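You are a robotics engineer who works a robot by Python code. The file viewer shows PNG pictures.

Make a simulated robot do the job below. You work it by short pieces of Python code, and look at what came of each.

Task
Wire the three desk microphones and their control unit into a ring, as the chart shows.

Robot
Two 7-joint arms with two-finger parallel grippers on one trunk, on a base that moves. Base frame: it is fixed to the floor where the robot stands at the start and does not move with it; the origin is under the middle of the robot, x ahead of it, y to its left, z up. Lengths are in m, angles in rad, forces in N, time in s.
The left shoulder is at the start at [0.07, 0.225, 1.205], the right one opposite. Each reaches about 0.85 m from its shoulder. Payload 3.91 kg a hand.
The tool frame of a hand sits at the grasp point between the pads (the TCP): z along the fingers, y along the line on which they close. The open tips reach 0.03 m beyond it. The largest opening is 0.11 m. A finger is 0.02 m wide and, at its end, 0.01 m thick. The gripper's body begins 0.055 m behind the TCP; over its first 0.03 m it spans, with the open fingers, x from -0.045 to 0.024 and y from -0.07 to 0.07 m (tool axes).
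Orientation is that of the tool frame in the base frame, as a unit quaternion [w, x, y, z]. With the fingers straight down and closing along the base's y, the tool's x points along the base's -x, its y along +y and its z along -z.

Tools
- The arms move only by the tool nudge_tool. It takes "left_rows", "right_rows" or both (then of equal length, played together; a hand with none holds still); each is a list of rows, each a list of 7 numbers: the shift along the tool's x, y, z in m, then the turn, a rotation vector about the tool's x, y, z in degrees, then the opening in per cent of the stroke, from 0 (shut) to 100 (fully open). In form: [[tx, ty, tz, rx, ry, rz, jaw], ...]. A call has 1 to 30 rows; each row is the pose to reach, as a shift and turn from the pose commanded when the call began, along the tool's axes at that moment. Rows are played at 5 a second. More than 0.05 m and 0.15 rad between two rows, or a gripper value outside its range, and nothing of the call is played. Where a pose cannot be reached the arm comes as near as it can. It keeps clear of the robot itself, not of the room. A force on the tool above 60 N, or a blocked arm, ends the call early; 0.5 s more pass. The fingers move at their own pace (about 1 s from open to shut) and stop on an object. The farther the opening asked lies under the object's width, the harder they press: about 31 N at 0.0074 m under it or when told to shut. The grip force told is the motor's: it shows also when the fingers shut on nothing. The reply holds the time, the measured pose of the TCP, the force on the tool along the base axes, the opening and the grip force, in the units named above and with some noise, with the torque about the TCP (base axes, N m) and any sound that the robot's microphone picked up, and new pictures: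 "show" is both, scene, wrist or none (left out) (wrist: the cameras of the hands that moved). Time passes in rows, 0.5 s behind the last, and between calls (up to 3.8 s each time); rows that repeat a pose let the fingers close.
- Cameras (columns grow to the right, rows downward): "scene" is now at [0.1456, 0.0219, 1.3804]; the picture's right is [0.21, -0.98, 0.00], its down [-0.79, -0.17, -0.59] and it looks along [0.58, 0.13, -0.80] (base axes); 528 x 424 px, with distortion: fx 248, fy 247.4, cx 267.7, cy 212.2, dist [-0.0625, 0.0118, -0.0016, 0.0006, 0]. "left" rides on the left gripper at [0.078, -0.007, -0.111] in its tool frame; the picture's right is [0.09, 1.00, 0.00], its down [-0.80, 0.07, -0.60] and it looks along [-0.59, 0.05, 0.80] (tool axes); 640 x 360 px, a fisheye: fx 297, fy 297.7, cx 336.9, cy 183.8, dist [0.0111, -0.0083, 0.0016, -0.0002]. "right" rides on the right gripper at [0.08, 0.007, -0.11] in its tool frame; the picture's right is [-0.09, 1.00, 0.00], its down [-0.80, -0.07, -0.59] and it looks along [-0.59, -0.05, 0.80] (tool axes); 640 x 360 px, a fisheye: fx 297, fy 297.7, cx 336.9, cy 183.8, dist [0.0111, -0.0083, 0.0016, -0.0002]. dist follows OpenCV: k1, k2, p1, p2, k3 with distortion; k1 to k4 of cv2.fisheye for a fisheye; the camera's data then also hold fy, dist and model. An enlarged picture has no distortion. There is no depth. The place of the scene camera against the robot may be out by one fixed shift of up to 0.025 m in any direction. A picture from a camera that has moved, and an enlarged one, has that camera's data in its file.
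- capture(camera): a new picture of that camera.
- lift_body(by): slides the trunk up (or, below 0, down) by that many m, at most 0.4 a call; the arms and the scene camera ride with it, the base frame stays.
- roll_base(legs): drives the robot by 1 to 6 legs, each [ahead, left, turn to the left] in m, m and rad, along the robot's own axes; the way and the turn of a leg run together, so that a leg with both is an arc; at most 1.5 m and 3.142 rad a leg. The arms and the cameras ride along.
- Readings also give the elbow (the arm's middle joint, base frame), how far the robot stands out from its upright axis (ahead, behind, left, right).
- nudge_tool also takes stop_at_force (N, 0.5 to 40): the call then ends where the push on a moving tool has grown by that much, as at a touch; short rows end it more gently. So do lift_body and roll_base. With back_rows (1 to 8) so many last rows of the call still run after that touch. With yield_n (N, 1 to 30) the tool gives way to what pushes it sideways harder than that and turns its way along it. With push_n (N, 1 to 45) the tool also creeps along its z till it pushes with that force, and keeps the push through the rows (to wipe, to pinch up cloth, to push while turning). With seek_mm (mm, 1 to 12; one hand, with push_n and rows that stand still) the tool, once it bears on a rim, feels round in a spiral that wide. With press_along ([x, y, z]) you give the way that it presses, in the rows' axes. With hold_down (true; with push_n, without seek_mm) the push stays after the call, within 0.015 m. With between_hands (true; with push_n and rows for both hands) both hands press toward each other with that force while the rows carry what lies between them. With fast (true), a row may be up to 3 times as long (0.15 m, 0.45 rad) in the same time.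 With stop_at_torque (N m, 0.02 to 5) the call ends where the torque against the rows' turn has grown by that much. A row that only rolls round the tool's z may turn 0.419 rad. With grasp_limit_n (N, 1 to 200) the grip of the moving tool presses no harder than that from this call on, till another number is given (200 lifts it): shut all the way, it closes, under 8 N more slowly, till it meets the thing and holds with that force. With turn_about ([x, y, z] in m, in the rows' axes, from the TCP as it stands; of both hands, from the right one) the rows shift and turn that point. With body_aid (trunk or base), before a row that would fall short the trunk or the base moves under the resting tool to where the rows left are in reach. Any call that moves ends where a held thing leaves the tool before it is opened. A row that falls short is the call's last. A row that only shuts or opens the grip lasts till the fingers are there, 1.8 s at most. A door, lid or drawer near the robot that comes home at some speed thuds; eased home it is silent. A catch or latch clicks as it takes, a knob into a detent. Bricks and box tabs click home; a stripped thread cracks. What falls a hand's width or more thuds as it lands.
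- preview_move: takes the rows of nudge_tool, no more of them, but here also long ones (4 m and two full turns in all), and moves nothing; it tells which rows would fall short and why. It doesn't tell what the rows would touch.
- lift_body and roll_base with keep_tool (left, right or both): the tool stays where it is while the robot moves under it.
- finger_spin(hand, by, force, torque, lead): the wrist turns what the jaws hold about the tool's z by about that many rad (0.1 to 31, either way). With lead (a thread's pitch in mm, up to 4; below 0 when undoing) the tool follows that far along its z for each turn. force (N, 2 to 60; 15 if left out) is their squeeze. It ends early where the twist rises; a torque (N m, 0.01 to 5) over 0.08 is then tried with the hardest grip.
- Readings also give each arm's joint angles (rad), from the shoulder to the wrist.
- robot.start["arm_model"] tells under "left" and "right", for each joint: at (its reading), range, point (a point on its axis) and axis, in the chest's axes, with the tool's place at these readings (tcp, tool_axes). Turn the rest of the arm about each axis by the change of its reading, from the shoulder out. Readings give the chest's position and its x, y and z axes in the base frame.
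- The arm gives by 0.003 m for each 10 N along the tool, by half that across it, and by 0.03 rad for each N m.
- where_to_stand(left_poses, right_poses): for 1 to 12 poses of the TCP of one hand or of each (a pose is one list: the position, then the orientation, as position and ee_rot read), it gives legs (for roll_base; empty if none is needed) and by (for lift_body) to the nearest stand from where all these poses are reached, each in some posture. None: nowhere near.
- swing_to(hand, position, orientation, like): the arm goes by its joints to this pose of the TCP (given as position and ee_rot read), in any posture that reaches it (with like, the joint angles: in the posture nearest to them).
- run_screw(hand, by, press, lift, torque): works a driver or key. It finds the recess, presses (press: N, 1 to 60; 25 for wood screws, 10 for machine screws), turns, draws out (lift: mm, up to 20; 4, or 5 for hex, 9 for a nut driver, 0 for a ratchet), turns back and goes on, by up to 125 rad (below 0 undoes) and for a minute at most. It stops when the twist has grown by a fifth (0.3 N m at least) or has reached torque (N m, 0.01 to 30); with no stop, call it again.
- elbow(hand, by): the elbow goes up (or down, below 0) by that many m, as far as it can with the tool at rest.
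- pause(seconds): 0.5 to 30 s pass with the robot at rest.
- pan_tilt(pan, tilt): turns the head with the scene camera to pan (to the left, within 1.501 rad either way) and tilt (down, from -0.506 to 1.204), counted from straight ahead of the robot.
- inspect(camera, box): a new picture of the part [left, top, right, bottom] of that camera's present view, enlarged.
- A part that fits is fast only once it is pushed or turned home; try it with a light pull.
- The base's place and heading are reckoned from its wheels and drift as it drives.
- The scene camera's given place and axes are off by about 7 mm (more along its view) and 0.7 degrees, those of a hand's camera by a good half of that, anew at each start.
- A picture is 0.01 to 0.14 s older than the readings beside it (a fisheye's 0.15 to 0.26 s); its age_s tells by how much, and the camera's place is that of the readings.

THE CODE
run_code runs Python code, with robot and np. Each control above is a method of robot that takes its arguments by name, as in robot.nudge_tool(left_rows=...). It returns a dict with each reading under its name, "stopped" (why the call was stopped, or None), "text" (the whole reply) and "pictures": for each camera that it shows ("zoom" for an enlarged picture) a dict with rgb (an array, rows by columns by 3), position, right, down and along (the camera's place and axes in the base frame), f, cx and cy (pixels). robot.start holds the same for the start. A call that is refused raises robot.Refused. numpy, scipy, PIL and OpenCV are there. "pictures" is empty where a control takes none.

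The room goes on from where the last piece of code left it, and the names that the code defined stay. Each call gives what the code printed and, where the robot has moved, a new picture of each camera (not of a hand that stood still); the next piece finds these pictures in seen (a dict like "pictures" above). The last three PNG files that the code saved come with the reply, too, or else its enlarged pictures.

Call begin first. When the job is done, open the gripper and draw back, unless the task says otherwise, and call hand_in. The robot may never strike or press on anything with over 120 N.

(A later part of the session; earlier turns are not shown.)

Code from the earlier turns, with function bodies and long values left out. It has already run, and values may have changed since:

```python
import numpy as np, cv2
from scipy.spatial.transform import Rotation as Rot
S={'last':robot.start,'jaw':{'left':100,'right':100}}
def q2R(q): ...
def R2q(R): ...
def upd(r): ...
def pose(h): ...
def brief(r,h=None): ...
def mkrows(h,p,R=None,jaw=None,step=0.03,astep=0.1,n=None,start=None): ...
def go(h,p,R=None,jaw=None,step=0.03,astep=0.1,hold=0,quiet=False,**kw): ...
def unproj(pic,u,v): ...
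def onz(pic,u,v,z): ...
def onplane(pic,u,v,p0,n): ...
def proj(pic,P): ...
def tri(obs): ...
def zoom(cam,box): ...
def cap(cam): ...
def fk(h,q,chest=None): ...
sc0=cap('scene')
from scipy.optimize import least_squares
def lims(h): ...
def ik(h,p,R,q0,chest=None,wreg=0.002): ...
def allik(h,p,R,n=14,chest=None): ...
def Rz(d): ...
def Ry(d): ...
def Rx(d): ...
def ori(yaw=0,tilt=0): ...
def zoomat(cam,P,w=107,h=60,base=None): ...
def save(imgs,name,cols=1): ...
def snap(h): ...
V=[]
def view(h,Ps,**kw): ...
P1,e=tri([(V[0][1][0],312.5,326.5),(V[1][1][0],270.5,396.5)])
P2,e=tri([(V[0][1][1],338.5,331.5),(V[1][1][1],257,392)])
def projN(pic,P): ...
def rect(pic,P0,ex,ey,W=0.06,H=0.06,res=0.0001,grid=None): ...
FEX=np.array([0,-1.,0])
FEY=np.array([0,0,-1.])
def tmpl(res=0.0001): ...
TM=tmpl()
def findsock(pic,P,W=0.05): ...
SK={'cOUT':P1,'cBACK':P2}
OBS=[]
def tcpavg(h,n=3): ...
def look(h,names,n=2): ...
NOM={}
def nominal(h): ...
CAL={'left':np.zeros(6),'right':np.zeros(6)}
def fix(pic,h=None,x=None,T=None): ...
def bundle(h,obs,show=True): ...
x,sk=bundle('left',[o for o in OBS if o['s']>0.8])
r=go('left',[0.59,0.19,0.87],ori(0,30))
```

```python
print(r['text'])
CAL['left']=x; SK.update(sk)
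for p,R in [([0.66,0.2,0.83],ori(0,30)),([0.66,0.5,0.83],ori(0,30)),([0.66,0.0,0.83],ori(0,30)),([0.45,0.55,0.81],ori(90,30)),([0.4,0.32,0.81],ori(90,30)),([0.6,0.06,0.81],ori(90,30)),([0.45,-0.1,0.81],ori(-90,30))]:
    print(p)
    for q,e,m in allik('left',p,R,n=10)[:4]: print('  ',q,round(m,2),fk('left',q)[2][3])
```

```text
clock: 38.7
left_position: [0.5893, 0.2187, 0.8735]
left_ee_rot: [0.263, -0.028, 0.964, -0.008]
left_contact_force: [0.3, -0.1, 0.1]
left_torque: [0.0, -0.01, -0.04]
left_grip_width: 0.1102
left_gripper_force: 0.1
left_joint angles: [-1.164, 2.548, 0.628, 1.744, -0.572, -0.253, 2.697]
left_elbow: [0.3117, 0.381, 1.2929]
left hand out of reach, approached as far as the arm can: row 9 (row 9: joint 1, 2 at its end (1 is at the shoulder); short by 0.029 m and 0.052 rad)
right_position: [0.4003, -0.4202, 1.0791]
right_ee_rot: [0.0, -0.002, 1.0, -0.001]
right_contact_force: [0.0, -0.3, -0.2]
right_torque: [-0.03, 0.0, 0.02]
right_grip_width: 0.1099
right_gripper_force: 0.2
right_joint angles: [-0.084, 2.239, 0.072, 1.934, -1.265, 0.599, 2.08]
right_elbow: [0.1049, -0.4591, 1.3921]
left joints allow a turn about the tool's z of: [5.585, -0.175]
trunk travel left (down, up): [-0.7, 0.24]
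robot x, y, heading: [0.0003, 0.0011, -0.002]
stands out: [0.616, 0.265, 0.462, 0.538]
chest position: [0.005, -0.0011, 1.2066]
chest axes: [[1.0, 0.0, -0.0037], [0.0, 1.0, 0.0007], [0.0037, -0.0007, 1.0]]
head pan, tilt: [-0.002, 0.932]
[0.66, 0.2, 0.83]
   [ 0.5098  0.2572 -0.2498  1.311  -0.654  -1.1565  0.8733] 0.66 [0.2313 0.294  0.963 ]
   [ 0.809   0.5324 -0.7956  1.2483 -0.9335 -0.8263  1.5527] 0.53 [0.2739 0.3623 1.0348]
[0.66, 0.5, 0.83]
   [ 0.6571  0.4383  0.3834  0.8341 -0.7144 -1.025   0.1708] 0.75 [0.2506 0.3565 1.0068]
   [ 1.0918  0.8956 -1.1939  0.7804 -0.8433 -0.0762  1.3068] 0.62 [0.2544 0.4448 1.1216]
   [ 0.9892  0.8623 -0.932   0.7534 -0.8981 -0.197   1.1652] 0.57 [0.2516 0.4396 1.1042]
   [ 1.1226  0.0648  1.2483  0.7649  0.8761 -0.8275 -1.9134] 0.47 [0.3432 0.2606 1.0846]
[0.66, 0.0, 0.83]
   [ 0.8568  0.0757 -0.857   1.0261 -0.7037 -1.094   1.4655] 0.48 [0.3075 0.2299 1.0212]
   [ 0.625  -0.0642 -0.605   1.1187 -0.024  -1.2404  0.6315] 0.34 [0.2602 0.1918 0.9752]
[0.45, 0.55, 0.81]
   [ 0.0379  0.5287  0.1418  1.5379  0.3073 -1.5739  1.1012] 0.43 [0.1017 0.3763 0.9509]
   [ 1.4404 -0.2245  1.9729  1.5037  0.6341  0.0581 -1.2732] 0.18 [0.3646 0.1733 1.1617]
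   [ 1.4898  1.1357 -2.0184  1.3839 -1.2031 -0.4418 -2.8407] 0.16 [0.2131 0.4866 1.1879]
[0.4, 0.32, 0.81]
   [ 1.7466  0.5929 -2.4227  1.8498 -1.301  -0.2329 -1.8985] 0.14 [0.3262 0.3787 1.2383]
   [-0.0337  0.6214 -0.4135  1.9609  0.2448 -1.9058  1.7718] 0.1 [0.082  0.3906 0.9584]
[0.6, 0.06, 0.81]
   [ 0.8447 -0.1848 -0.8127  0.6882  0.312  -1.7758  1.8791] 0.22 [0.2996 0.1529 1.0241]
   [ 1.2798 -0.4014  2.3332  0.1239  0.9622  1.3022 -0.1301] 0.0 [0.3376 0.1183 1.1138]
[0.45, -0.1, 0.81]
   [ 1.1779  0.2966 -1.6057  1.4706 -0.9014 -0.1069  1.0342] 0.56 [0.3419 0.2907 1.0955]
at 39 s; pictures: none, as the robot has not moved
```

```python
def go(h,p,R=None,jaw=None,step=0.03,astep=0.1,hold=0,quiet=False,**kw):
    for it in range(5):
        rows=mkrows(h,p,R,jaw,step,astep)
        more=len(rows)+hold>30
        if more: rows=rows[:30]
        else: rows+= [rows[-1]]*hold
        if jaw is not None: S['jaw'][h]=jaw
        r=upd(robot.nudge_tool(**{h+'_rows':rows},**kw))
        r['bad']=bool(r['stopped']) or 'out of reach' in r['text']
        if r['bad'] or not more: break
    extra(r)
    if not quiet: brief(r,h)
    return r
KNOWN=('clock','left_','right_','left joints allow','right joints allow','trunk travel','robot x','stands out','chest ','head pan')
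def extra(r):
    for l in r['text'].split('\n'):
        if not l.startswith(KNOWN): print('  !!',l)
def look(h,names,n=2):
    T=tcpavg(h,n); c=cap(h); c['tcp']=T;c['hand']=h; out=[]
    cf=fix(c) if h in NOM else c
    for nm in names:
        u,v=proj(cf,SK[nm])
        if not(60<u<600 and 10<v<230): continue
        z=zoomat(h,SK[nm],base=cf,w=107,h=107); z['tcp']=T; z['hand']=h
        uv,s,Q,im=findsock(fix(z) if h in NOM else z,SK[nm])
        OBS.append(dict(h=h,nm=nm,pic=z,uv=uv,s=s,im=im,Q=Q)); out.append(OBS[-1])
        print(len(OBS)-1,nm,round(s,2),Q)
    return out
c=snap('left');c=fix(c,'left')
d=(SK['cBACK']-SK['cOUT']);d/=np.linalg.norm(d);print(d)
for nm,uv in dict(gIN=(342,174),gOUT=(268,166),chIN=(123,151),chOUT=(82,147)).items():
    SK[nm]=onz(c,*uv,0.812);print(nm,SK[nm])
o=look('left',['gIN','gOUT','chIN','cBACK'])
r=go('left',[0.47,0.38,1.0],ori(0,30))
sol=ik('left',np.array([0.5,0.35,0.98]),ori(0,30),[0.7,0.5,-0.6,1.7,-0.8,-1.0,1.3]);print(sol)
r=upd(robot.swing_to(hand='left',position=[0.5,0.35,0.98],orientation=R2q(ori(0,30)),like=list(map(float,sol[0]))));print(r['text'])
```

```text
[ 0.0394 -0.9992  0.0094]
gIN [0.6924 0.232  0.812 ]
gOUT [0.6966 0.1675 0.812 ]
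chIN [0.7054 0.0099 0.812 ]
chOUT [ 0.7088 -0.0565  0.812 ]
14 gIN 0.87 [0.6924 0.2309 0.812 ]
15 gOUT 0.87 [0.6966 0.1668 0.8118]
16 chIN 0.86 [0.7054 0.0078 0.812 ]
17 cBACK 0.75 [0.6875 0.4155 0.8092]
left p [0.4701 0.3802 1.0016] q [0.259 0.002 0.966 0.   ] F [0.8, -0.1, 0.5] T [-0.02, 0.03, -0.02] w 0.1102 gf 0.0
stopped None clock 42.4 sound []
(array([ 1.4745,  1.4211, -1.449 ,  2.0373, -1.1622, -0.2907,  2.1211]), np.float64(1.815456779911248e-05), np.float64(0.3038625565762674))
clock: 46.7
left_position: [0.5009, 0.3506, 0.9808]
left_ee_rot: [0.258, 0.0, 0.966, -0.002]
left_contact_force: [0.2, 0.5, -1.2]
left_torque: [0.01, 0.01, 0.02]
left_grip_width: 0.1102
left_gripper_force: 0.1
left_joint angles: [1.342, 1.424, -1.306, 2.049, -1.176, -0.304, 2.119]
left_elbow: [0.1328, 0.5197, 1.2006]
right_position: [0.4004, -0.421, 1.079]
right_ee_rot: [0.0, -0.002, 1.0, -0.002]
right_contact_force: [0.1, 0.3, 0.9]
right_torque: [0.0, 0.0, 0.0]
right_grip_width: 0.1099
right_gripper_force: 0.1
right_joint angles: [-0.091, 2.239, 0.07, 1.934, -1.258, 0.597, 2.082]
right_elbow: [0.1092, -0.4611, 1.3942]
trunk travel left (down, up): [-0.7, 0.24]
robot x, y, heading: [0.0003, 0.0011, -0.002]
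stands out: [0.524, 0.265, 0.588, 0.537]
chest position: [0.0043, -0.0007, 1.2096]
chest axes: [[1.0, 0.0, -0.003], [0.0, 1.0, -0.0001], [0.003, 0.0001, 1.0]]
head pan, tilt: [-0.002, 0.932]
at 47 s; pictures: scene, left, 081_zoom.png, 082_zoom.png, 083_zoom.png
```

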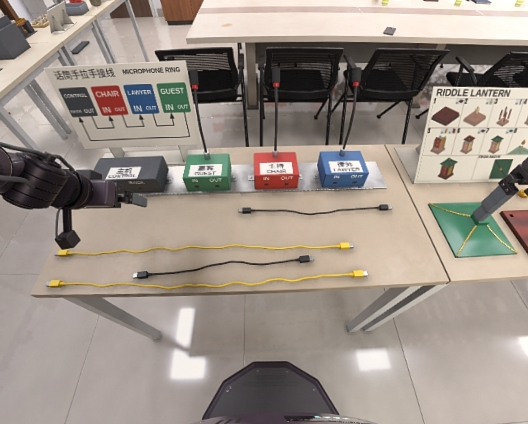

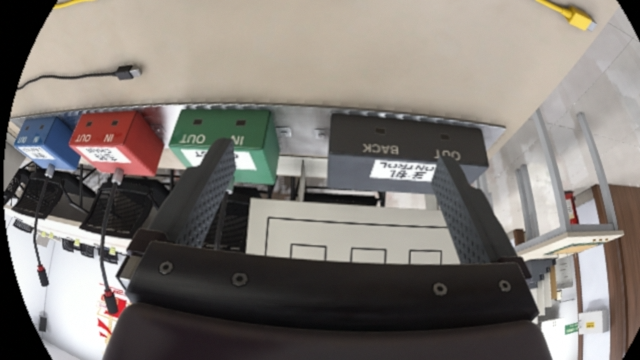

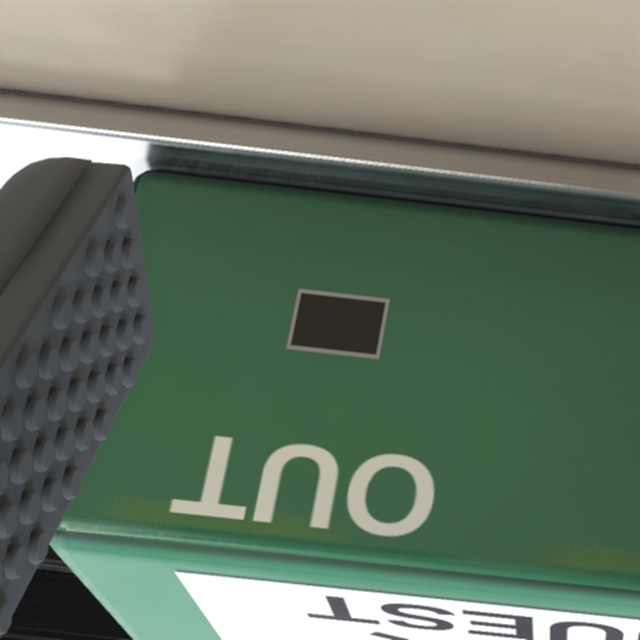

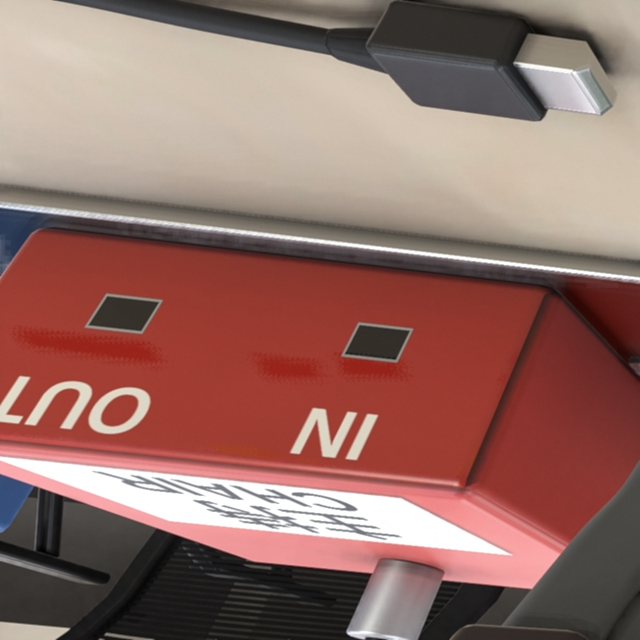

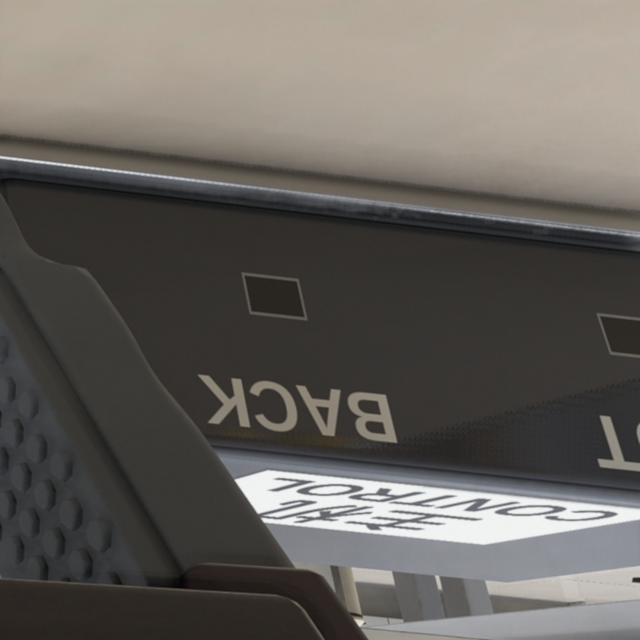

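```python
n0=len(OBS)
look('left',['cOUT','cBACK','gIN','gOUT','chIN'])
for p,R,nms in [([0.60,0.30,0.86],ori(0,30),['cBACK','gIN','gOUT']),([0.61,0.2,0.86],ori(0,30),['gIN','gOUT','chIN']),([0.61,0.1,0.86],ori(0,30),['gIN','gOUT','chIN','chOUT']),([0.61,-0.02,0.86],ori(-10,30),['gOUT','chIN','chOUT'])]:
    r=go('left',p,R,quiet=True)
    look('left',nms)
save([o['im'] for o in OBS[n0:]],'a.png',7)
x,sk=bundle('left',[o for o in OBS if o['s']>0.7])
print(S['last']['left_joint angles'])
```

```text
18 cOUT 0.86 [0.684  0.5026 0.8114]
19 cBACK 0.88 [0.6875 0.413  0.8121]
20 gIN 0.92 [0.6924 0.2312 0.8151]
21 gOUT 0.92 [0.6966 0.1665 0.8144]
22 chIN 0.89 [0.7054 0.0077 0.814 ]
23 cBACK 0.21 [0.6875 0.4281 0.8008]
24 gIN 0.91 [0.6924 0.231  0.8124]
25 gOUT 0.79 [0.6966 0.1662 0.812 ]
26 gIN 0.83 [0.6924 0.2316 0.8112]
27 gOUT 0.82 [0.6966 0.1672 0.8111]
28 chIN 0.82 [0.7054 0.0073 0.8116]
29 gIN 0.64 [0.6924 0.2325 0.8099]
30 gOUT 0.74 [0.6966 0.1685 0.81  ]
31 chIN 0.18 [ 0.7054 -0.0028  0.8081]
32 chOUT 0.78 [ 0.7088 -0.0567  0.8105]
33 gOUT 0.68 [0.6966 0.1725 0.8073]
34 chIN 0.63 [0.7054 0.012  0.8076]
35 chOUT 0.63 [ 0.7088 -0.0542  0.8078]
cal [ 0.0048 -0.0009  0.0063  0.0011  0.0033 -0.005 ] sd [0.0004 0.0004 0.0006 0.0007 0.0011 0.001 ]
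res mm [ 0.1 -0.2  0.2 -0.1 -0.3 -0.7 -0.2 -0.5 -0.6  0.4  0.8 -0.3  0.5 -0.2 -0.6 -0.5 -0.8 -0.7  0.3  0.6  0.3  0.8  0.2  0.5  0.1  0.2  0.3 -0.2  0.2 -0.3 -0.2
 -0.1 -0.1  0.3  0.   0.1  0.   0.1 -0.1 -0.2  0.1 -0.2  0.1 -0.   0.2  0.3 -0.   0.5 -0.3  0.1 -0.2 -0.   0.1  0.1 -0.  -0.1 -0.   0. ]
cBACK [0.6871 0.4125 0.8122]
cOUT [0.6844 0.5021 0.8121]
chIN [0.6985 0.0115 0.8124]
chOUT [-0.4872  0.7392  1.3328]
gIN [0.6925 0.2301 0.8119]
gOUT [0.6944 0.1663 0.8118]
[1.286, 0.215, -1.508, 1.264, -1.059, -0.635, 2.241]
at 58 s; pictures: scene, left, a.png
```

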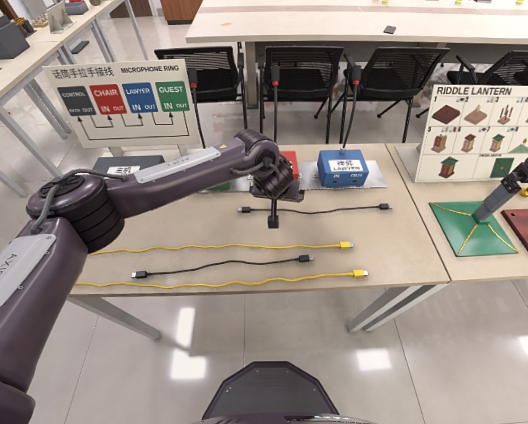

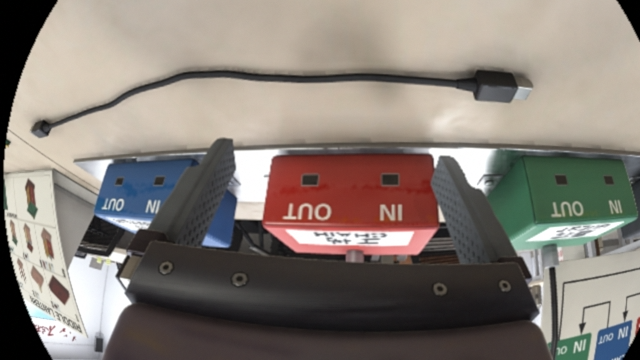

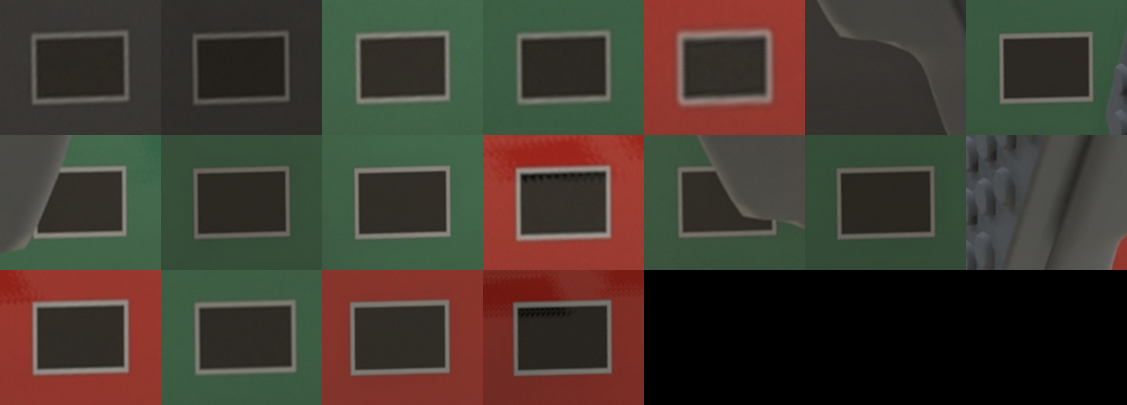

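```python
def refind(h=None):
    for o in OBS:
        if h and o['h']!=h: continue
        o['uv'],o['s'],o['Q'],o['im']=findsock(fix(o['pic']),SK[o['nm']])
x,sk=bundle('left',[o for o in OBS if o['s']>0.6 and o is not OBS[5] and o is not OBS[29]],show=False)
CAL['left']=x;SK.update(sk)
c=snap('left');c=fix(c,'left')
for nm,uv in dict(lIN=(159,181),lOUT=(119,181)).items():
    SK[nm]=onz(c,*uv,0.812);print(nm,SK[nm])
def shot(h,P,w=107,n=2):
    T=tcpavg(h,n); c=cap(h); c['tcp']=T;c['hand']=h; c=fix(c)
    z=zoomat(h,P,base=c,w=w,h=w); z['tcp']=T; z['hand']=h
    return fix(z)
Pg=onz(c,500,86,0.79);print(Pg)
A=[shot('left',Pg)]
r=go('left',[0.60,0.06,0.86],ori(0,10),quiet=True); A.append(shot('left',Pg))
r=go('left',[0.57,0.09,0.86],ori(0,35),quiet=True); A.append(shot('left',Pg))
look('left',['gIN','gOUT','chIN','chOUT'])
save(A,'a.png',3)
```

```text
lIN [ 0.7026 -0.2064  0.812 ]
lOUT [ 0.7031 -0.2679  0.812 ]
[0.6102 0.0729 0.79  ]
36 gIN 0.19 [0.6922 0.2233 0.8155]
37 gOUT 0.87 [0.6931 0.1653 0.8113]
38 chIN 0.87 [0.6992 0.0094 0.8104]
39 chOUT 0.49 [ 0.7019 -0.0553  0.8097]
at 66 s; pictures: scene, left, a.png
```

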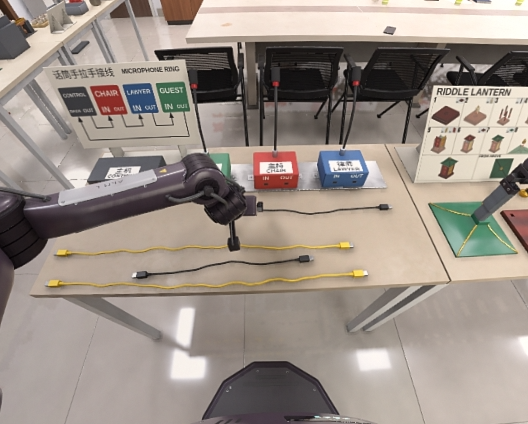

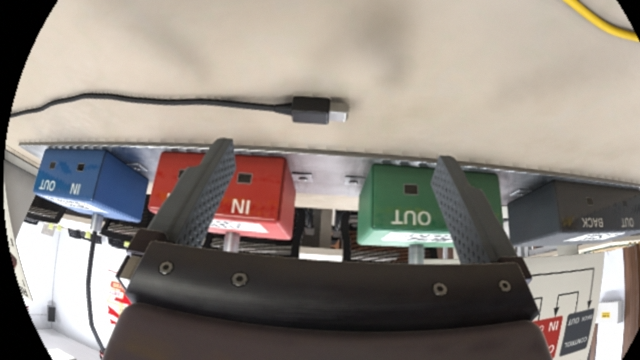

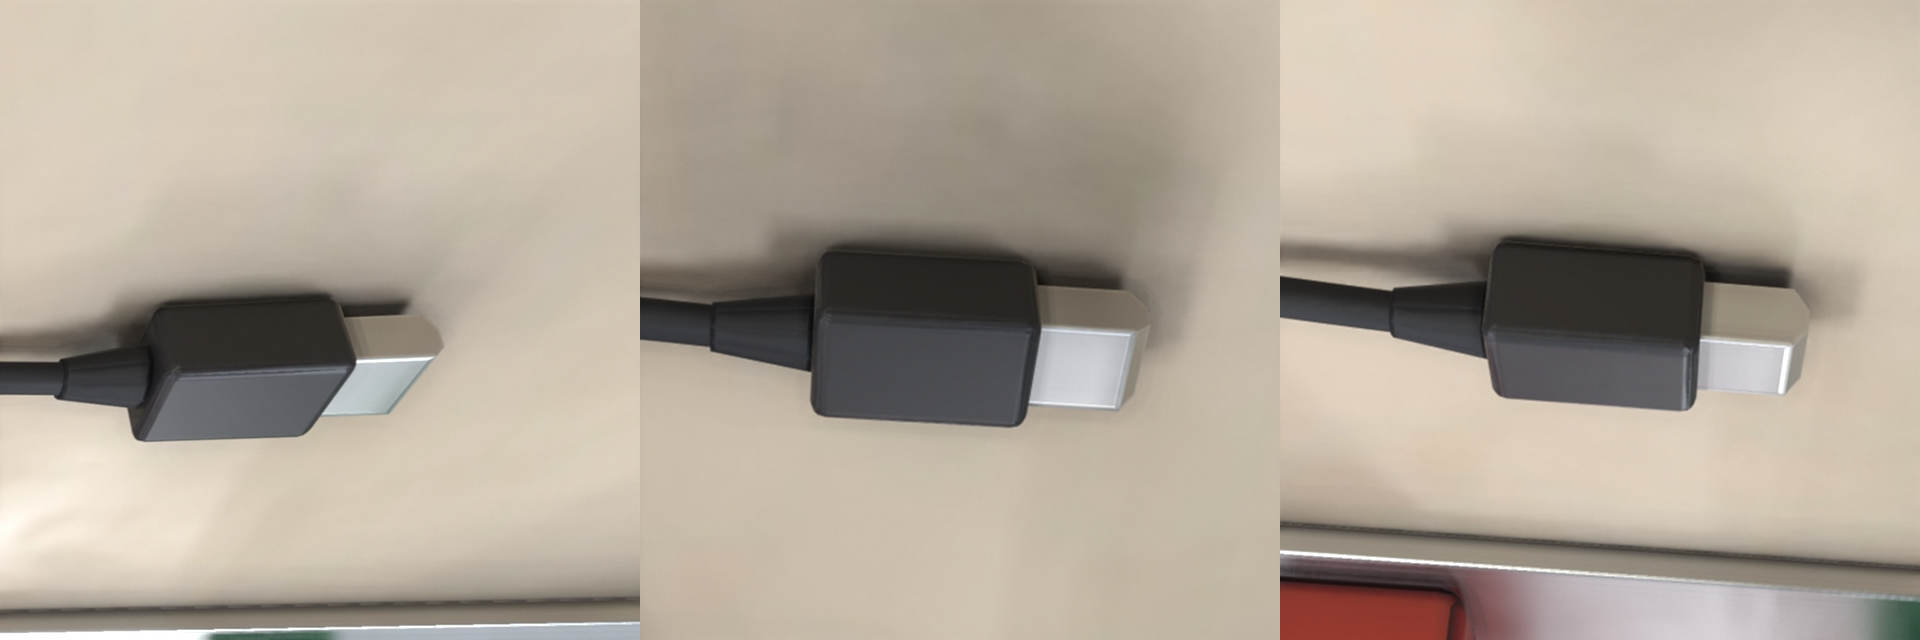

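```python
pts=dict(nTn=[(425,358),(492,333),(510,344)],nTf=[(389,413),(478,408),(504,393)],nTb=[(357,360),(401,328),(420,338)],nBn=[(422,315),(490,291),(512,289)],
bTnr=[(178,370),(183,314),(213,330)],bTfr=[(143,440),(178,414),(218,396)],bBnr=[(162,303),(186,251),(222,241)],bTnf=[(350,362),(393,326),(413,343)],cab=[(61,381),(73,326),(112,312)],tip=[(443,347),(509,322),(530,330)])
for k,v in pts.items(): print(k,*tri([(a,*uv) for a,uv in zip(A,v)]))
print(SK)
```

```text
nTn [0.6082 0.094  0.7903] [0.0006 0.0005 0.0005]
nTf [0.6181 0.0943 0.7913] [0.0007 0.0006 0.0006]
nTb [0.6068 0.0833 0.7919] [0.0007 0.0007 0.0007]
nBn [0.6065 0.094  0.784 ] [0.0006 0.0004 0.0005]
bTnr [0.6061 0.0588 0.7934] [0.0007 0.0009 0.0007]
bTfr [0.6194 0.0588 0.7945] [0.0006 0.0006 0.0006]
bBnr [0.606  0.0587 0.781 ] [0.0004 0.0008 0.0005]
bTnf [0.6064 0.0823 0.7925] [0.0006 0.0007 0.0005]
cab [0.6132 0.0458 0.7878] [0.0008 0.0004 0.0006]
tip [0.6075 0.0962 0.7888] [0.0008 0.0007 0.0007]
{'cOUT': array([0.6845, 0.5023, 0.8121]), 'cBACK': array([0.6871, 0.4125, 0.8122]), 'gIN': array([0.6922, 0.2302, 0.8119]), 'gOUT': array([0.6931, 0.1667, 0.8123]), 'chIN': array([0.6992, 0.0104, 0.8115]), 'chOUT': array([ 0.7019, -0.0537,  0.811 ]), 'lIN': array([ 0.7026, -0.2064,  0.812 ]), 'lOUT': array([ 0.7031, -0.2679,  0.812 ])}
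at 66 s; pictures: none, as the robot has not moved
```

```python
r=go('left',[0.5,0.35,0.95],ori(0,20))
sol=ik('right',np.array([0.5,-0.30,0.98]),ori(0,30),[1.3,1.2,-1.3,2.0,-1.1,-0.3,2.1]);print(sol)
r=upd(robot.swing_to(hand='right',position=[0.5,-0.30,0.98],orientation=R2q(ori(0,30)),like=list(map(float,sol[0]))));extra(r);brief(r);print(r['right_joint angles'])
def tcp_for(Pc,yaw,tilt=20,zt=0.0295): return np.array(Pc)-ori(yaw,tilt)[:,2]*zt
for h,Pc,yaw in [('left',[0.613,0.07,0.786],90),('right',[0.63,-0.33,0.786],-90),('left',[0.69,-0.054,0.812],0),('right',[0.69,-0.2,0.812],0),
   ('left',[0.40,0.33,0.786],90),('right',[0.45,-0.1,0.786],-90),('left',[0.675,0.41,0.812],0),('right',[0.68,0.167,0.812],0),
   ('left',[0.46,0.57,0.786],90),('right',[0.48,-0.2,0.786],-90),('left',[0.37,0.55,0.786],90),('right',[0.40,-0.23,0.786],-90)]:
    print(h,Pc,yaw)
    for q,e,m in allik(h,tcp_for(Pc,yaw),ori(yaw,20),n=8)[:3]: print('  ',q,round(m,2),fk(h,q)[2][3])
```

```text
left p [0.4984 0.3493 0.9509] q [ 0.175 -0.002  0.985 -0.003] F [0.4, -0.2, 0.1] T [0.01, 0.01, -0.01] w 0.1102 gf 0.1
stopped None clock 68.8 sound []
(array([ 1.6624,  1.2923, -1.6448,  2.0967, -1.1963, -0.3402,  2.3142]), np.float64(2.2210730123109953e-05), np.float64(0.26976599745939733))
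left p [0.4991 0.3491 0.9517] q [ 0.175 -0.002  0.985 -0.003] F [0.8, 0.8, 0.7] T [-0.02, 0.01, 0.01] w 0.1102 gf 0.1
right p [ 0.4997 -0.3001  0.9792] q [0.257 0.002 0.966 0.001] F [-0.5, -0.6, -0.7] T [-0.01, -0.01, 0.0] w 0.1099 gf 0.0
stopped None clock 72.6 sound []
[1.592, 1.306, -1.564, 2.101, -1.208, -0.347, 2.306]
left [0.613, 0.07, 0.786] 90
   [ 0.8149 -0.1784 -0.6334  0.7513  0.3031 -1.7188  1.8054] 0.22 [0.296  0.1591 1.0185]
right [0.63, -0.33, 0.786] -90
   [ 0.6997  0.1994 -0.3656  0.954   0.4471 -1.6524  1.2789] 0.35 [ 0.2761 -0.2783  0.9932]
   [ 1.4647  0.2099 -2.2019  0.5593 -1.2639  0.1638 -2.6953] 0.2 [ 0.3649 -0.2729  1.1644]
   [ 1.4576 -0.2852  1.9877  0.778   0.959   0.5249 -0.6432] 0.12 [ 0.3613 -0.1592  1.1665]
left [0.69, -0.054, 0.812] 0
   [ 1.0065 -0.2459 -0.6014  0.537  -0.5034 -1.1665  1.0887] 0.16 [0.3239 0.1399 1.0677]
right [0.69, -0.2, 0.812] 0
   [ 0.9083  0.3157 -0.5557  0.9116 -1.1199 -0.9773  1.4034] 0.35 [ 0.3093 -0.309   1.0432]
   [ 0.691  -0.1872  0.042   1.0363  0.7977 -1.3012 -0.7561] 0.21 [ 0.2749 -0.1708  0.9929]
   [ 1.7087 -0.4014  2.4065  1.0749  0.6541  0.2062 -2.4333] 0.0 [ 0.3516 -0.1213  1.2317]
left [0.4, 0.33, 0.786] 90
   [-0.1215  0.4402 -0.1795  1.9941  0.2295 -1.8756  1.5809] 0.13 [0.0583 0.3488 0.9341]
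right [0.45, -0.1, 0.786] -90
   [ 1.7125  0.0056 -2.2802  1.4967 -1.2262  0.1594 -1.6965] 0.24 [ 0.3698 -0.2128  1.2371]
left [0.675, 0.41, 0.812] 0
   [ 0.7008  0.3356  0.2476  0.9183 -0.7998 -1.2656  0.4203] 0.67 [0.2681 0.3276 1.0052]
   [ 1.2923  0.7566 -1.467   0.8226 -1.0208 -0.0959  1.5859] 0.45 [0.2948 0.4153 1.1465]
   [ 1.3477 -0.0751  1.5799  0.7727  1.1107 -0.3486 -2.1881] 0.33 [0.3645 0.2213 1.1414]
right [0.68, 0.167, 0.812] 0
left [0.46, 0.57, 0.786] 90
   [ 0.1728  0.4224  0.2873  1.4387  0.3964 -1.6206  0.8196] 0.39 [0.1374 0.3524 0.9436]
   [ 0.1581  0.4125  0.373   1.4579  0.0149 -1.6207  1.1229] 0.39 [0.133  0.3512 0.942 ]
   [ 0.6081  1.0776 -0.6008  1.1923 -1.4299 -0.7395  3.002 ] 0.0 [0.1718 0.4829 1.0926]
right [0.48, -0.2, 0.786] -90
   [ 1.7133  0.2779 -2.2973  1.5337 -1.2223  0.0495 -1.9165] 0.24 [ 0.3624 -0.2942  1.2359]
   [ 0.3012  0.2945 -0.5823  1.6717  0.2595 -1.961   1.8017] 0.05 [ 0.1738 -0.3023  0.9347]
left [0.37, 0.55, 0.786] 90
   [-0.8763  2.1396 -0.0211  1.7468 -0.7473 -0.0911 -2.5964] 0.28 [0.2075 0.4767 1.2959]
   [ 1.3873 -0.2216  1.8647  1.7237  0.9137 -0.1841 -1.4212] 0.18 [0.3621 0.1766 1.1482]
right [0.4, -0.23, 0.786] -90
   [ 1.7567  0.4441 -2.3284  1.8786 -1.2215 -0.096  -1.7621] 0.24 [ 0.3457 -0.342   1.2451]
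   [ 0.041   0.434  -0.515   1.9745  0.2352 -1.9796  1.8528] 0.03 [ 0.1005 -0.343   0.9313]
at 73 s; pictures: scene, right, left
```

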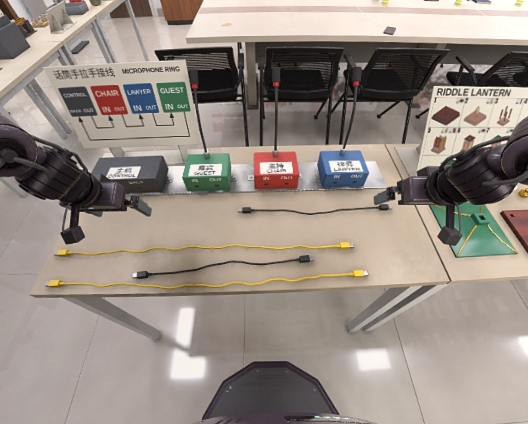

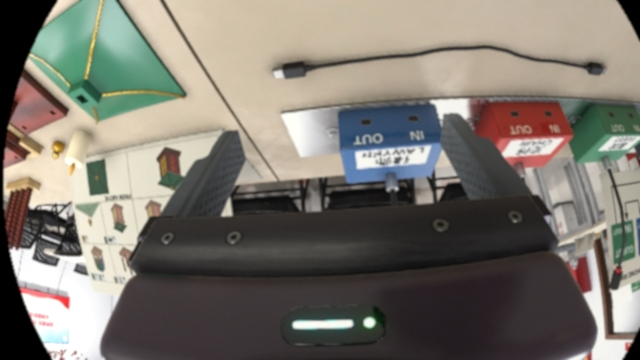

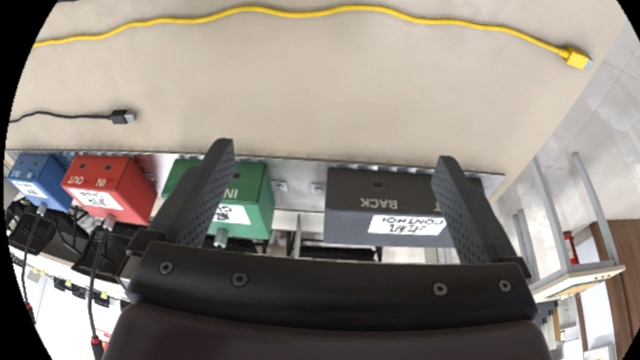

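```python
SK['lIN']=np.array([0.706,-0.21,0.812]);SK['lOUT']=np.array([0.708,-0.274,0.812])
n0=len(OBS)
look('right',['lIN','lOUT','chIN','chOUT'])
for p,R,nms in [([0.61,-0.24,0.87],ori(0,30),['lIN','lOUT','chOUT']),([0.61,-0.24,0.88],ori(-25,30),['lIN','lOUT']),([0.61,-0.245,0.88],ori(30,30),['lIN','lOUT']),([0.645,-0.24,0.895],ori(0,14),['lIN','lOUT']),([0.59,-0.24,0.88],ori(0,46),['lIN','lOUT']),([0.60,-0.24,0.89],ori(0,35)@Rz(30),['lIN','lOUT']),([0.60,-0.24,0.89],ori(0,35)@Rz(-30),['lIN','lOUT']),([0.61,-0.13,0.87],ori(0,30),['lIN','lOUT','chIN','chOUT']),([0.61,-0.025,0.87],ori(0,30),['lIN','gOUT','chIN','chOUT'])]:
    r=go('right',p,R,quiet=True)
    look('right',nms)
save([o['im'] for o in OBS[n0:]],'a.png',8)
```

```text
40 lIN 0.79 [ 0.706  -0.2028  0.8036]
41 lOUT 0.82 [ 0.708  -0.2679  0.8035]
42 chIN 0.75 [0.6992 0.0214 0.8038]
43 chOUT 0.75 [ 0.7019 -0.0433  0.8032]
44 lIN 0.77 [ 0.706  -0.2048  0.8051]
45 lOUT 0.81 [ 0.708  -0.2699  0.805 ]
46 chOUT 0.72 [ 0.7019 -0.045   0.8049]
47 lIN 0.79 [ 0.706  -0.2043  0.8037]
48 lOUT 0.82 [ 0.708  -0.2694  0.8038]
49 lIN 0.67 [ 0.706  -0.2063  0.802 ]
50 lOUT 0.7 [ 0.708  -0.272   0.8019]
51 lIN 0.64 [ 0.706  -0.2061  0.8007]
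52 lOUT 0.66 [ 0.708  -0.2724  0.8005]
53 lIN 0.78 [ 0.706  -0.2044  0.8047]
54 lOUT 0.8 [ 0.708  -0.269   0.8047]
55 lIN 0.84 [ 0.706  -0.2028  0.8058]
56 lOUT 0.87 [ 0.708  -0.2673  0.8056]
57 lIN 0.73 [ 0.706  -0.2069  0.8024]
58 lOUT 0.77 [ 0.708  -0.2722  0.8024]
59 lIN 0.82 [ 0.706  -0.2068  0.8042]
60 lOUT 0.49 [ 0.708  -0.2719  0.804 ]
61 chIN 0.71 [0.6992 0.0179 0.8045]
62 chOUT 0.6 [ 0.7019 -0.0481  0.804 ]
63 lIN 0.89 [ 0.706  -0.2083  0.8032]
64 gOUT 0.78 [0.6931 0.1717 0.8043]
65 chIN 0.78 [0.6992 0.0143 0.8034]
66 chOUT 0.8 [ 0.7019 -0.0507  0.8029]
at 100 s; pictures: scene, right, a.png
```

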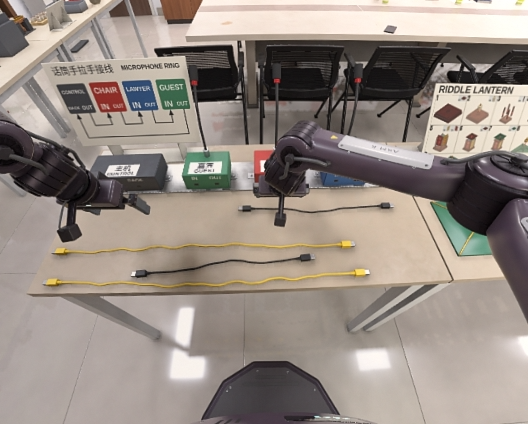

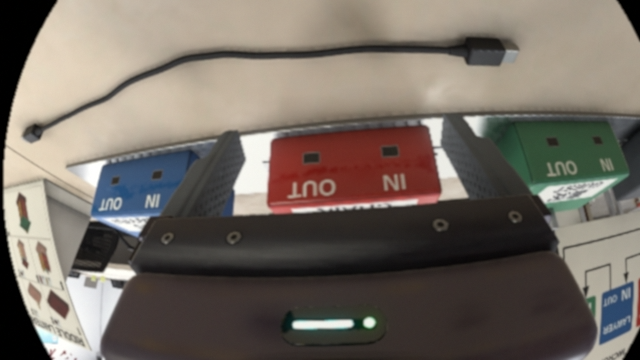

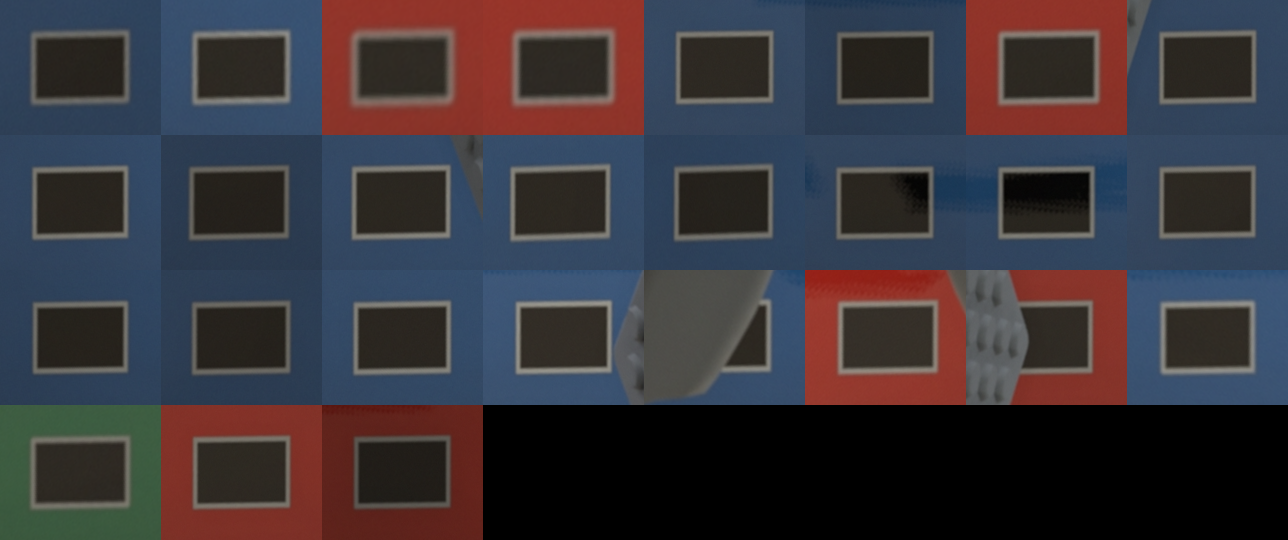

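```python
nominal('right')
bad={5,23,29,31,36,39,60,62}
good=[o for i,o in enumerate(OBS) if i not in bad]
xr,skr=bundle('right',[o for o in good if o['h']=='right' and o['nm']!='gOUT'])
CAL['right']=xr
names=list(SK)
def f(x):
    res=[]
    for o in good:
        P=x[12+3*names.index(o['nm']):][:3]; pic=fix(o['pic'],o['h'],x[:6] if o['h']=='left' else x[6:12])
        res+=list((proj(pic,P)-o['uv'])/pic['f']*np.linalg.norm(P-pic['position'])*1000)
    return np.r_[res,x[:3]/0.004*0.3,x[3:6]/0.007*0.3,x[6:9]/0.004*0.3,x[9:12]/0.007*0.3]
s=least_squares(f,np.r_[CAL['left'],CAL['right'],np.concatenate([SK[n] for n in names])],x_scale=0.001)
print(s.x[:12]);print(np.round(s.fun[:-12],1))
for i,n in enumerate(names): print(n,s.x[12+3*i:15+3*i])
```

```text
cal [-0.0027 -0.002  -0.0007  0.0077 -0.0127 -0.001 ] sd [0.0004 0.0004 0.0006 0.0008 0.0012 0.001 ]
res mm [-0.2 -0.2 -0.1 -0.2  0.3  0.3 -0.1  0.1 -0.4 -0.2 -0.6 -0.1  0.1 -0.2 -0.3 -0.  -0.4 -0.3  0.2 -0.9  0.2 -0.4  1.2  0.3  0.7  0.1  0.6 -0.8  0.3 -0.6  0.2
  0.7  0.1  0.6 -0.5  0.7 -0.4  1.  -0.5 -0.  -0.4 -0.4  0.1  0.3  0.1  0.1  0.   0.1]
chIN [0.6984 0.0108 0.8105]
chOUT [ 0.7004 -0.0533  0.8107]
lIN [ 0.7051 -0.2092  0.8113]
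lOUT [ 0.7065 -0.2731  0.812 ]
[ 0.0054 -0.0002  0.0069  0.002   0.0022 -0.0019 -0.0032 -0.0018 -0.0013  0.0079 -0.0119 -0.    ]
[ 0.  -0.1  0.2 -0.  -0.3 -0.7 -0.1 -0.5 -0.8  0.5  0.7 -0.   0.5  0.2 -0.7 -0.6 -0.9 -0.7  0.1  0.6  0.2  0.8  0.3  0.6  0.   0.5  0.3 -0.2  0.1 -0.5 -0.5
 -0.5  0.1 -0.1  0.3 -0.2  0.1 -0.1  0.  -0.2  0.1 -0.4  0.4  0.   0.   0.4 -0.3  0.5 -0.3  0.  -0.3 -0.2 -0.3 -0.4  0.3 -0.5 -0.3 -0.2 -1.  -0.2  0.3  0.2
  0.2  0.5  1.1  0.7  0.9  1.  -0.2 -0.2 -0.  -0.2  0.1  0.2 -0.1  0.1 -0.5 -0.2 -0.6 -0.1 -0.1 -0.4 -0.4 -0.1 -0.4 -0.3  0.2 -0.9  0.2 -0.4  1.1  0.1  0.6
  0.   0.5 -0.7  0.3 -0.6  0.3  0.6  0.2  0.6 -0.6  0.7 -0.5  1.  -0.6 -0.  -0.6 -0.4  0.2  0.5  0.4  0.5 -0.1  0.1  0.3  0.1]
cOUT [0.6847 0.5023 0.8115]
cBACK [0.6873 0.4125 0.8115]
gIN [0.692  0.2302 0.8114]
gOUT [0.6935 0.1665 0.8113]
chIN [0.6986 0.0106 0.811 ]
chOUT [ 0.7008 -0.0532  0.811 ]
lIN [ 0.705  -0.2093  0.8119]
lOUT [ 0.7066 -0.2731  0.8125]
at 100 s; pictures: none, as the robot has not moved
```

```python
CAL['left']=s.x[:6].copy();CAL['right']=s.x[6:12].copy()
for i,n in enumerate(names): SK[n]=s.x[12+3*i:15+3*i].copy()
YAW=1.6
c0=fix(V[0][0],'left')
print('guest mic head',tri([(c0,48,328),(sc0,195,77)]), 'stalk foot',tri([(c0,139,219),(sc0,206.5,154)]))
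r=go('right',[0.58,-0.30,0.90],ori(0,20))
c=fix(snap('right'),'right'); cR=c
```

```text
guest mic head (array([0.7215, 0.1482, 1.0774]), array([0.044, 0.044])) stalk foot (array([0.7738, 0.2007, 0.8599]), array([0.0084, 0.0084]))
right p [ 0.581  -0.2981  0.9004] q [ 0.175 -0.001  0.985 -0.001] F [-0.1, -0.3, 1.1] T [0.03, -0.01, 0.01] w 0.1099 gf 0.0
stopped None clock 102.9 sound []
at 103 s; pictures: scene, right
```

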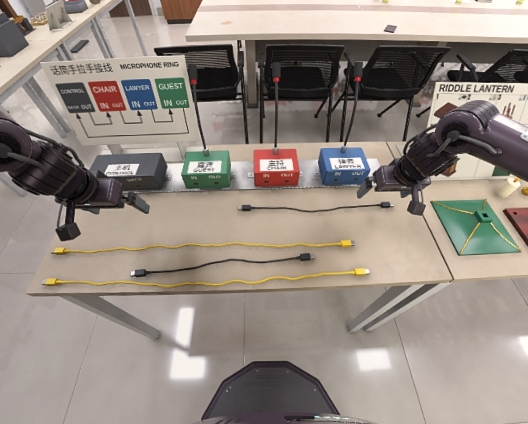

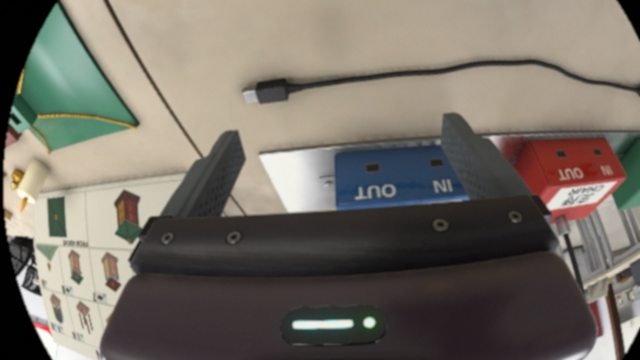

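```python
print('chair mic head',tri([(c0,48,328),(sc0,276,74)]))
ZT=0.780; ZA=0.787
BL,BW,BH=0.025,0.016,0.013; NL,NW,NH=0.0135,0.012,0.008
def boxedges(x0,x1,w,h,w1=None,h1=None):
    w1=w1 or w;h1=h1 or h
    c=lambda i,j,k:np.array([x1 if i else x0,(w1 if i else w)/2*j,(h1 if i else h)/2*k])
    E=[(c(0,j,k),c(1,j,k)) for j in(-1,1) for k in(-1,1)]
    E+=[(c(i,-1,k),c(i,1,k)) for i in(0,1) for k in(-1,1)]+[(c(i,j,-1),c(i,j,1)) for i in(0,1) for j in(-1,1)]
    return E
def plugedges(): return boxedges(-BL/2,BL/2,BW,BH)+boxedges(BL/2,BL/2+NL-0.002,NW,NH)+boxedges(BL/2+NL-0.002,BL/2+NL,NW,NH,NW-0.004,NH-0.004)+[(np.array([-BL/2,0,0]),np.array([-BL/2-0.013,0,0]))]
def overlay(pic,P,R,im=None,col=(255,0,0),E=None):
    im=np.ascontiguousarray(pic['rgb']).copy() if im is None else im
    for a,b in (E or plugedges()):
        u=proj(pic,P+R@a)*16;v=proj(pic,P+R@b)*16
        cv2.line(im,tuple(int(k) for k in u),tuple(int(k) for k in v),col,1,cv2.LINE_AA,4)
    return im
def top(pic,P,yaw,z=ZA+BH/2,W=0.06):
    return rect(pic,[P[0],P[1],z],Rz(yaw)@np.array([0,-1,0]),Rz(yaw)@np.array([-1,0,0]),W,W,grid=0.005)
Pr=onz(cR,272,91,ZA);print(Pr)
zr=shot('right',Pr)
A=[fix(a) for a in A]
Pl=np.array([0.6127,0.0705,ZA])
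save([overlay(a,Pl,Rz(90)) for a in A]+[overlay(zr,Pr,Rz(-90)),top(zr,Pr,-90),top(A[1],Pl,90)],'a.png',3)
```

```text
chair mic head (array([ 0.8379, -0.02  ,  1.0774]), array([0.0042, 0.0042]))
[ 0.6221 -0.3541  0.787 ]
at 104 s; pictures: scene, a.png
```

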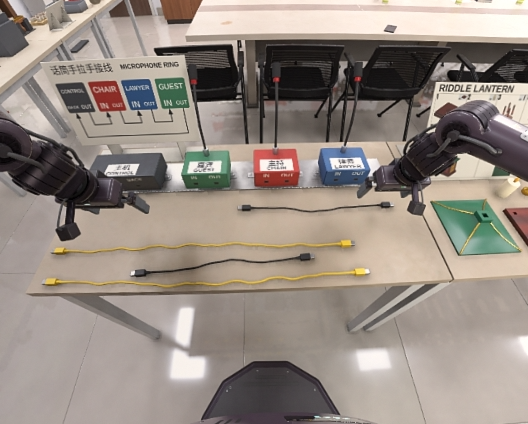

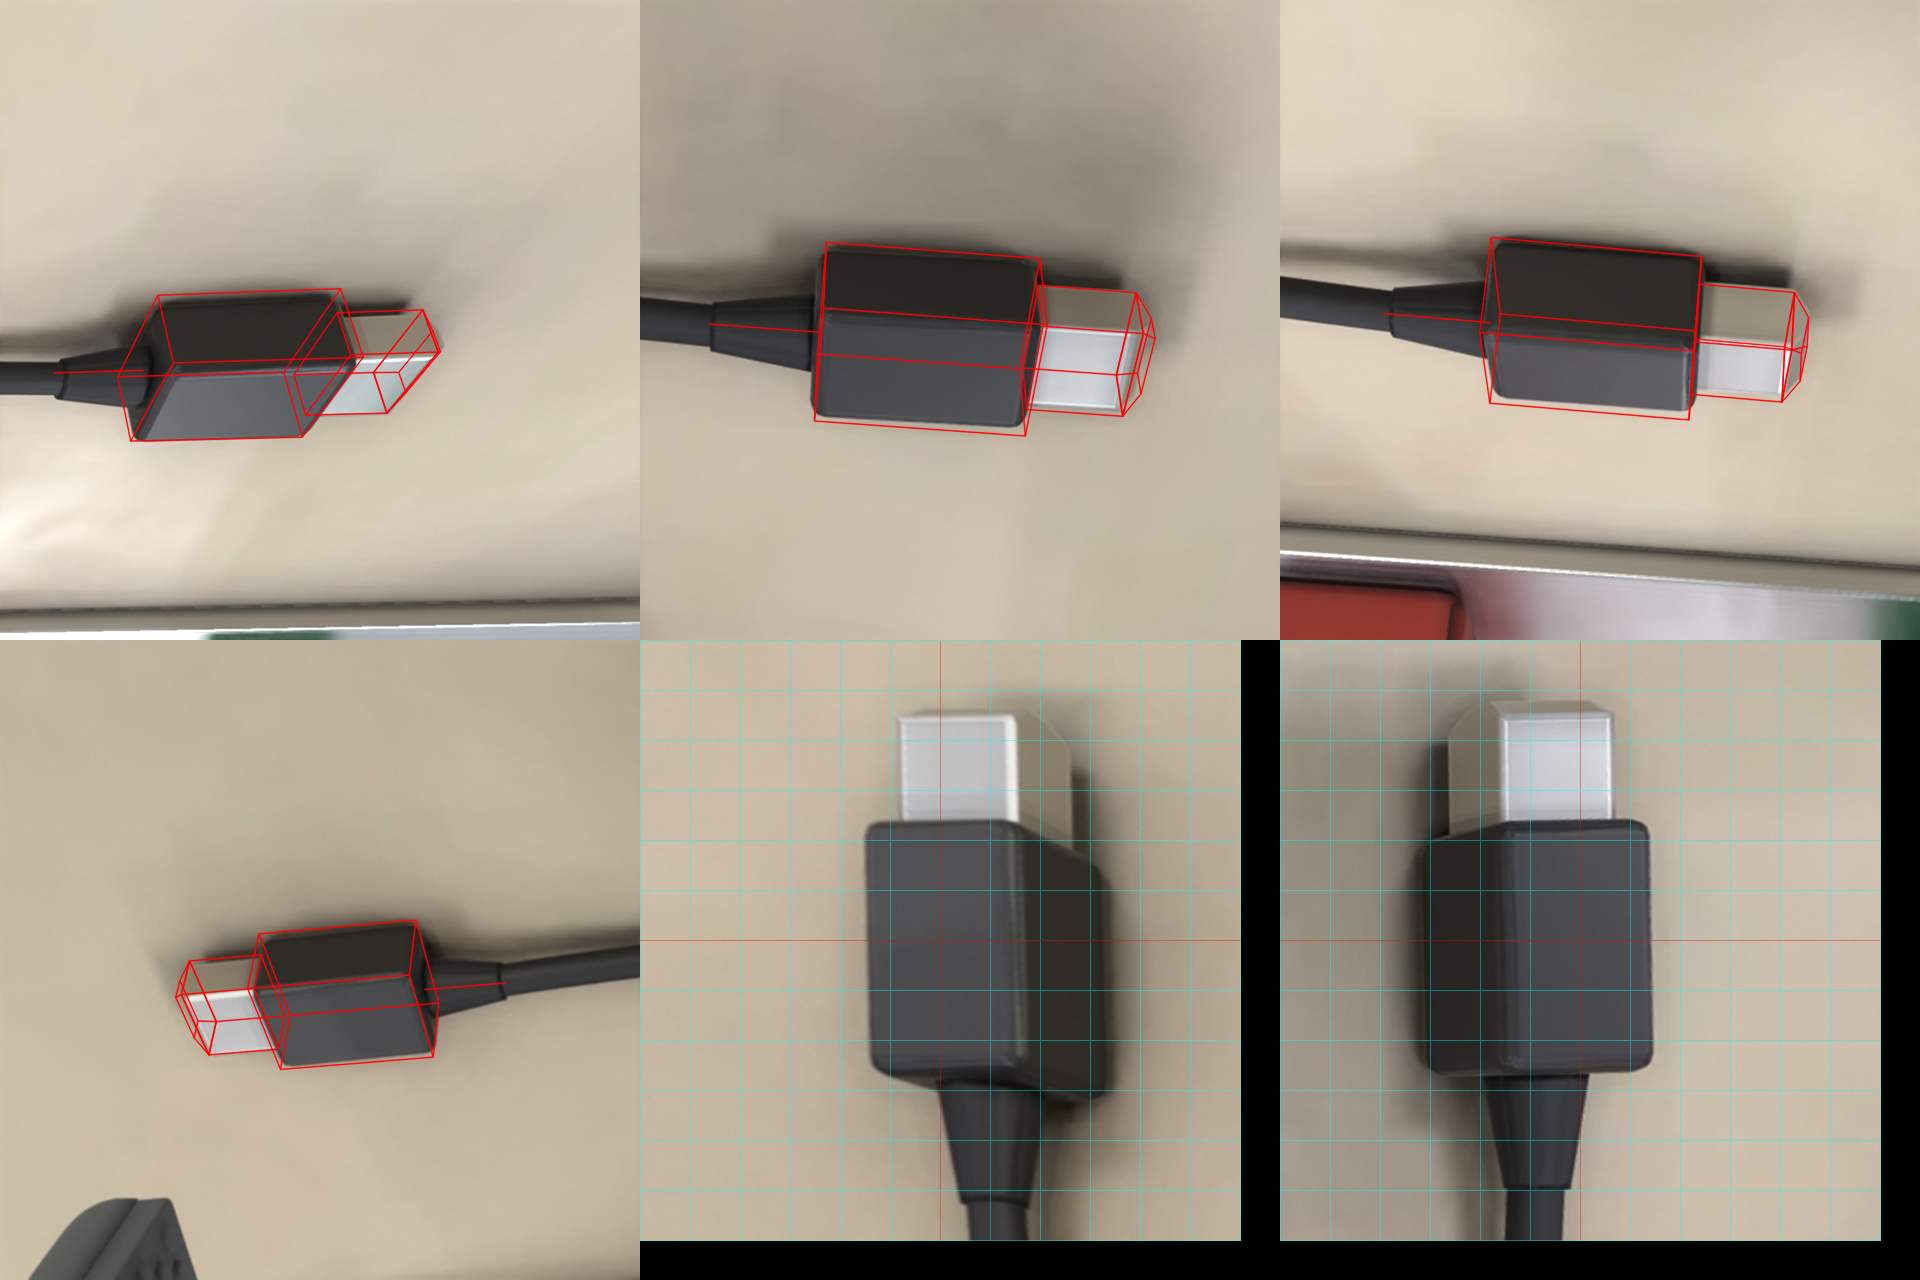

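```python
TILT=20
def grasp_pose(Pc,yaw,tilt=None,ztip=0.7845,back=0.0008):
    tilt=TILT if tilt is None else tilt
    R=ori(yaw,tilt); T=np.array([Pc[0],Pc[1],ztip])-Rz(yaw)[:,0]*back
    return T-0.03*R[:,2],R
def prev(h,wps,jaw=None):
    p0,R0=pose(h); rows=[]
    for p,R in wps:
        rows.append(list(map(float,np.r_[R0.T@(np.array(p)-p0),np.degrees(Rot.from_matrix(R0.T@R).as_rotvec()),S['jaw'][h] if jaw is None else jaw])))
    print(h,robot.preview_move(**{h+'_rows':rows})['text'])
UP=np.array([0,0,1.])
def ins_pose(nm,d=0.02,dz=0):
    R=ori(YAW,TILT); T=SK[nm]-Rz(YAW)[:,0]*(0.026+d)+UP*dz
    return T-0.03*R[:,2],R
PL={'left':(np.array([0.6125,0.0700,ZA]),90.7),'right':(np.array([0.6214,-0.3536,ZA]),-89)}
for h,nm in [('left','chOUT'),('right','lIN')]:
    p,R=grasp_pose(*PL[h])
    prev(h,[(p+UP*0.09,R),(p,R),(p+UP*0.08,R),ins_pose(nm,0.05,0.03),ins_pose(nm,-0.014)])
```

```text
left left hand would fall short: row 1, 2, 3, 4, 5 (row 1: joint 5, 7 at its end (1 is at the shoulder); short by 0.21 m and 1.065 rad; another posture of the arm reaches the last pose; with body_aid the robot looks for a place from which the rows are in reach)
right right hand would fall short: row 1, 2, 3, 4 (row 1: joint 5, 7 at its end (1 is at the shoulder); short by 0.023 m and 0.628 rad; another posture of the arm reaches the last pose; with body_aid the robot looks for a place from which the rows are in reach)
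at 104 s; pictures: scene
```

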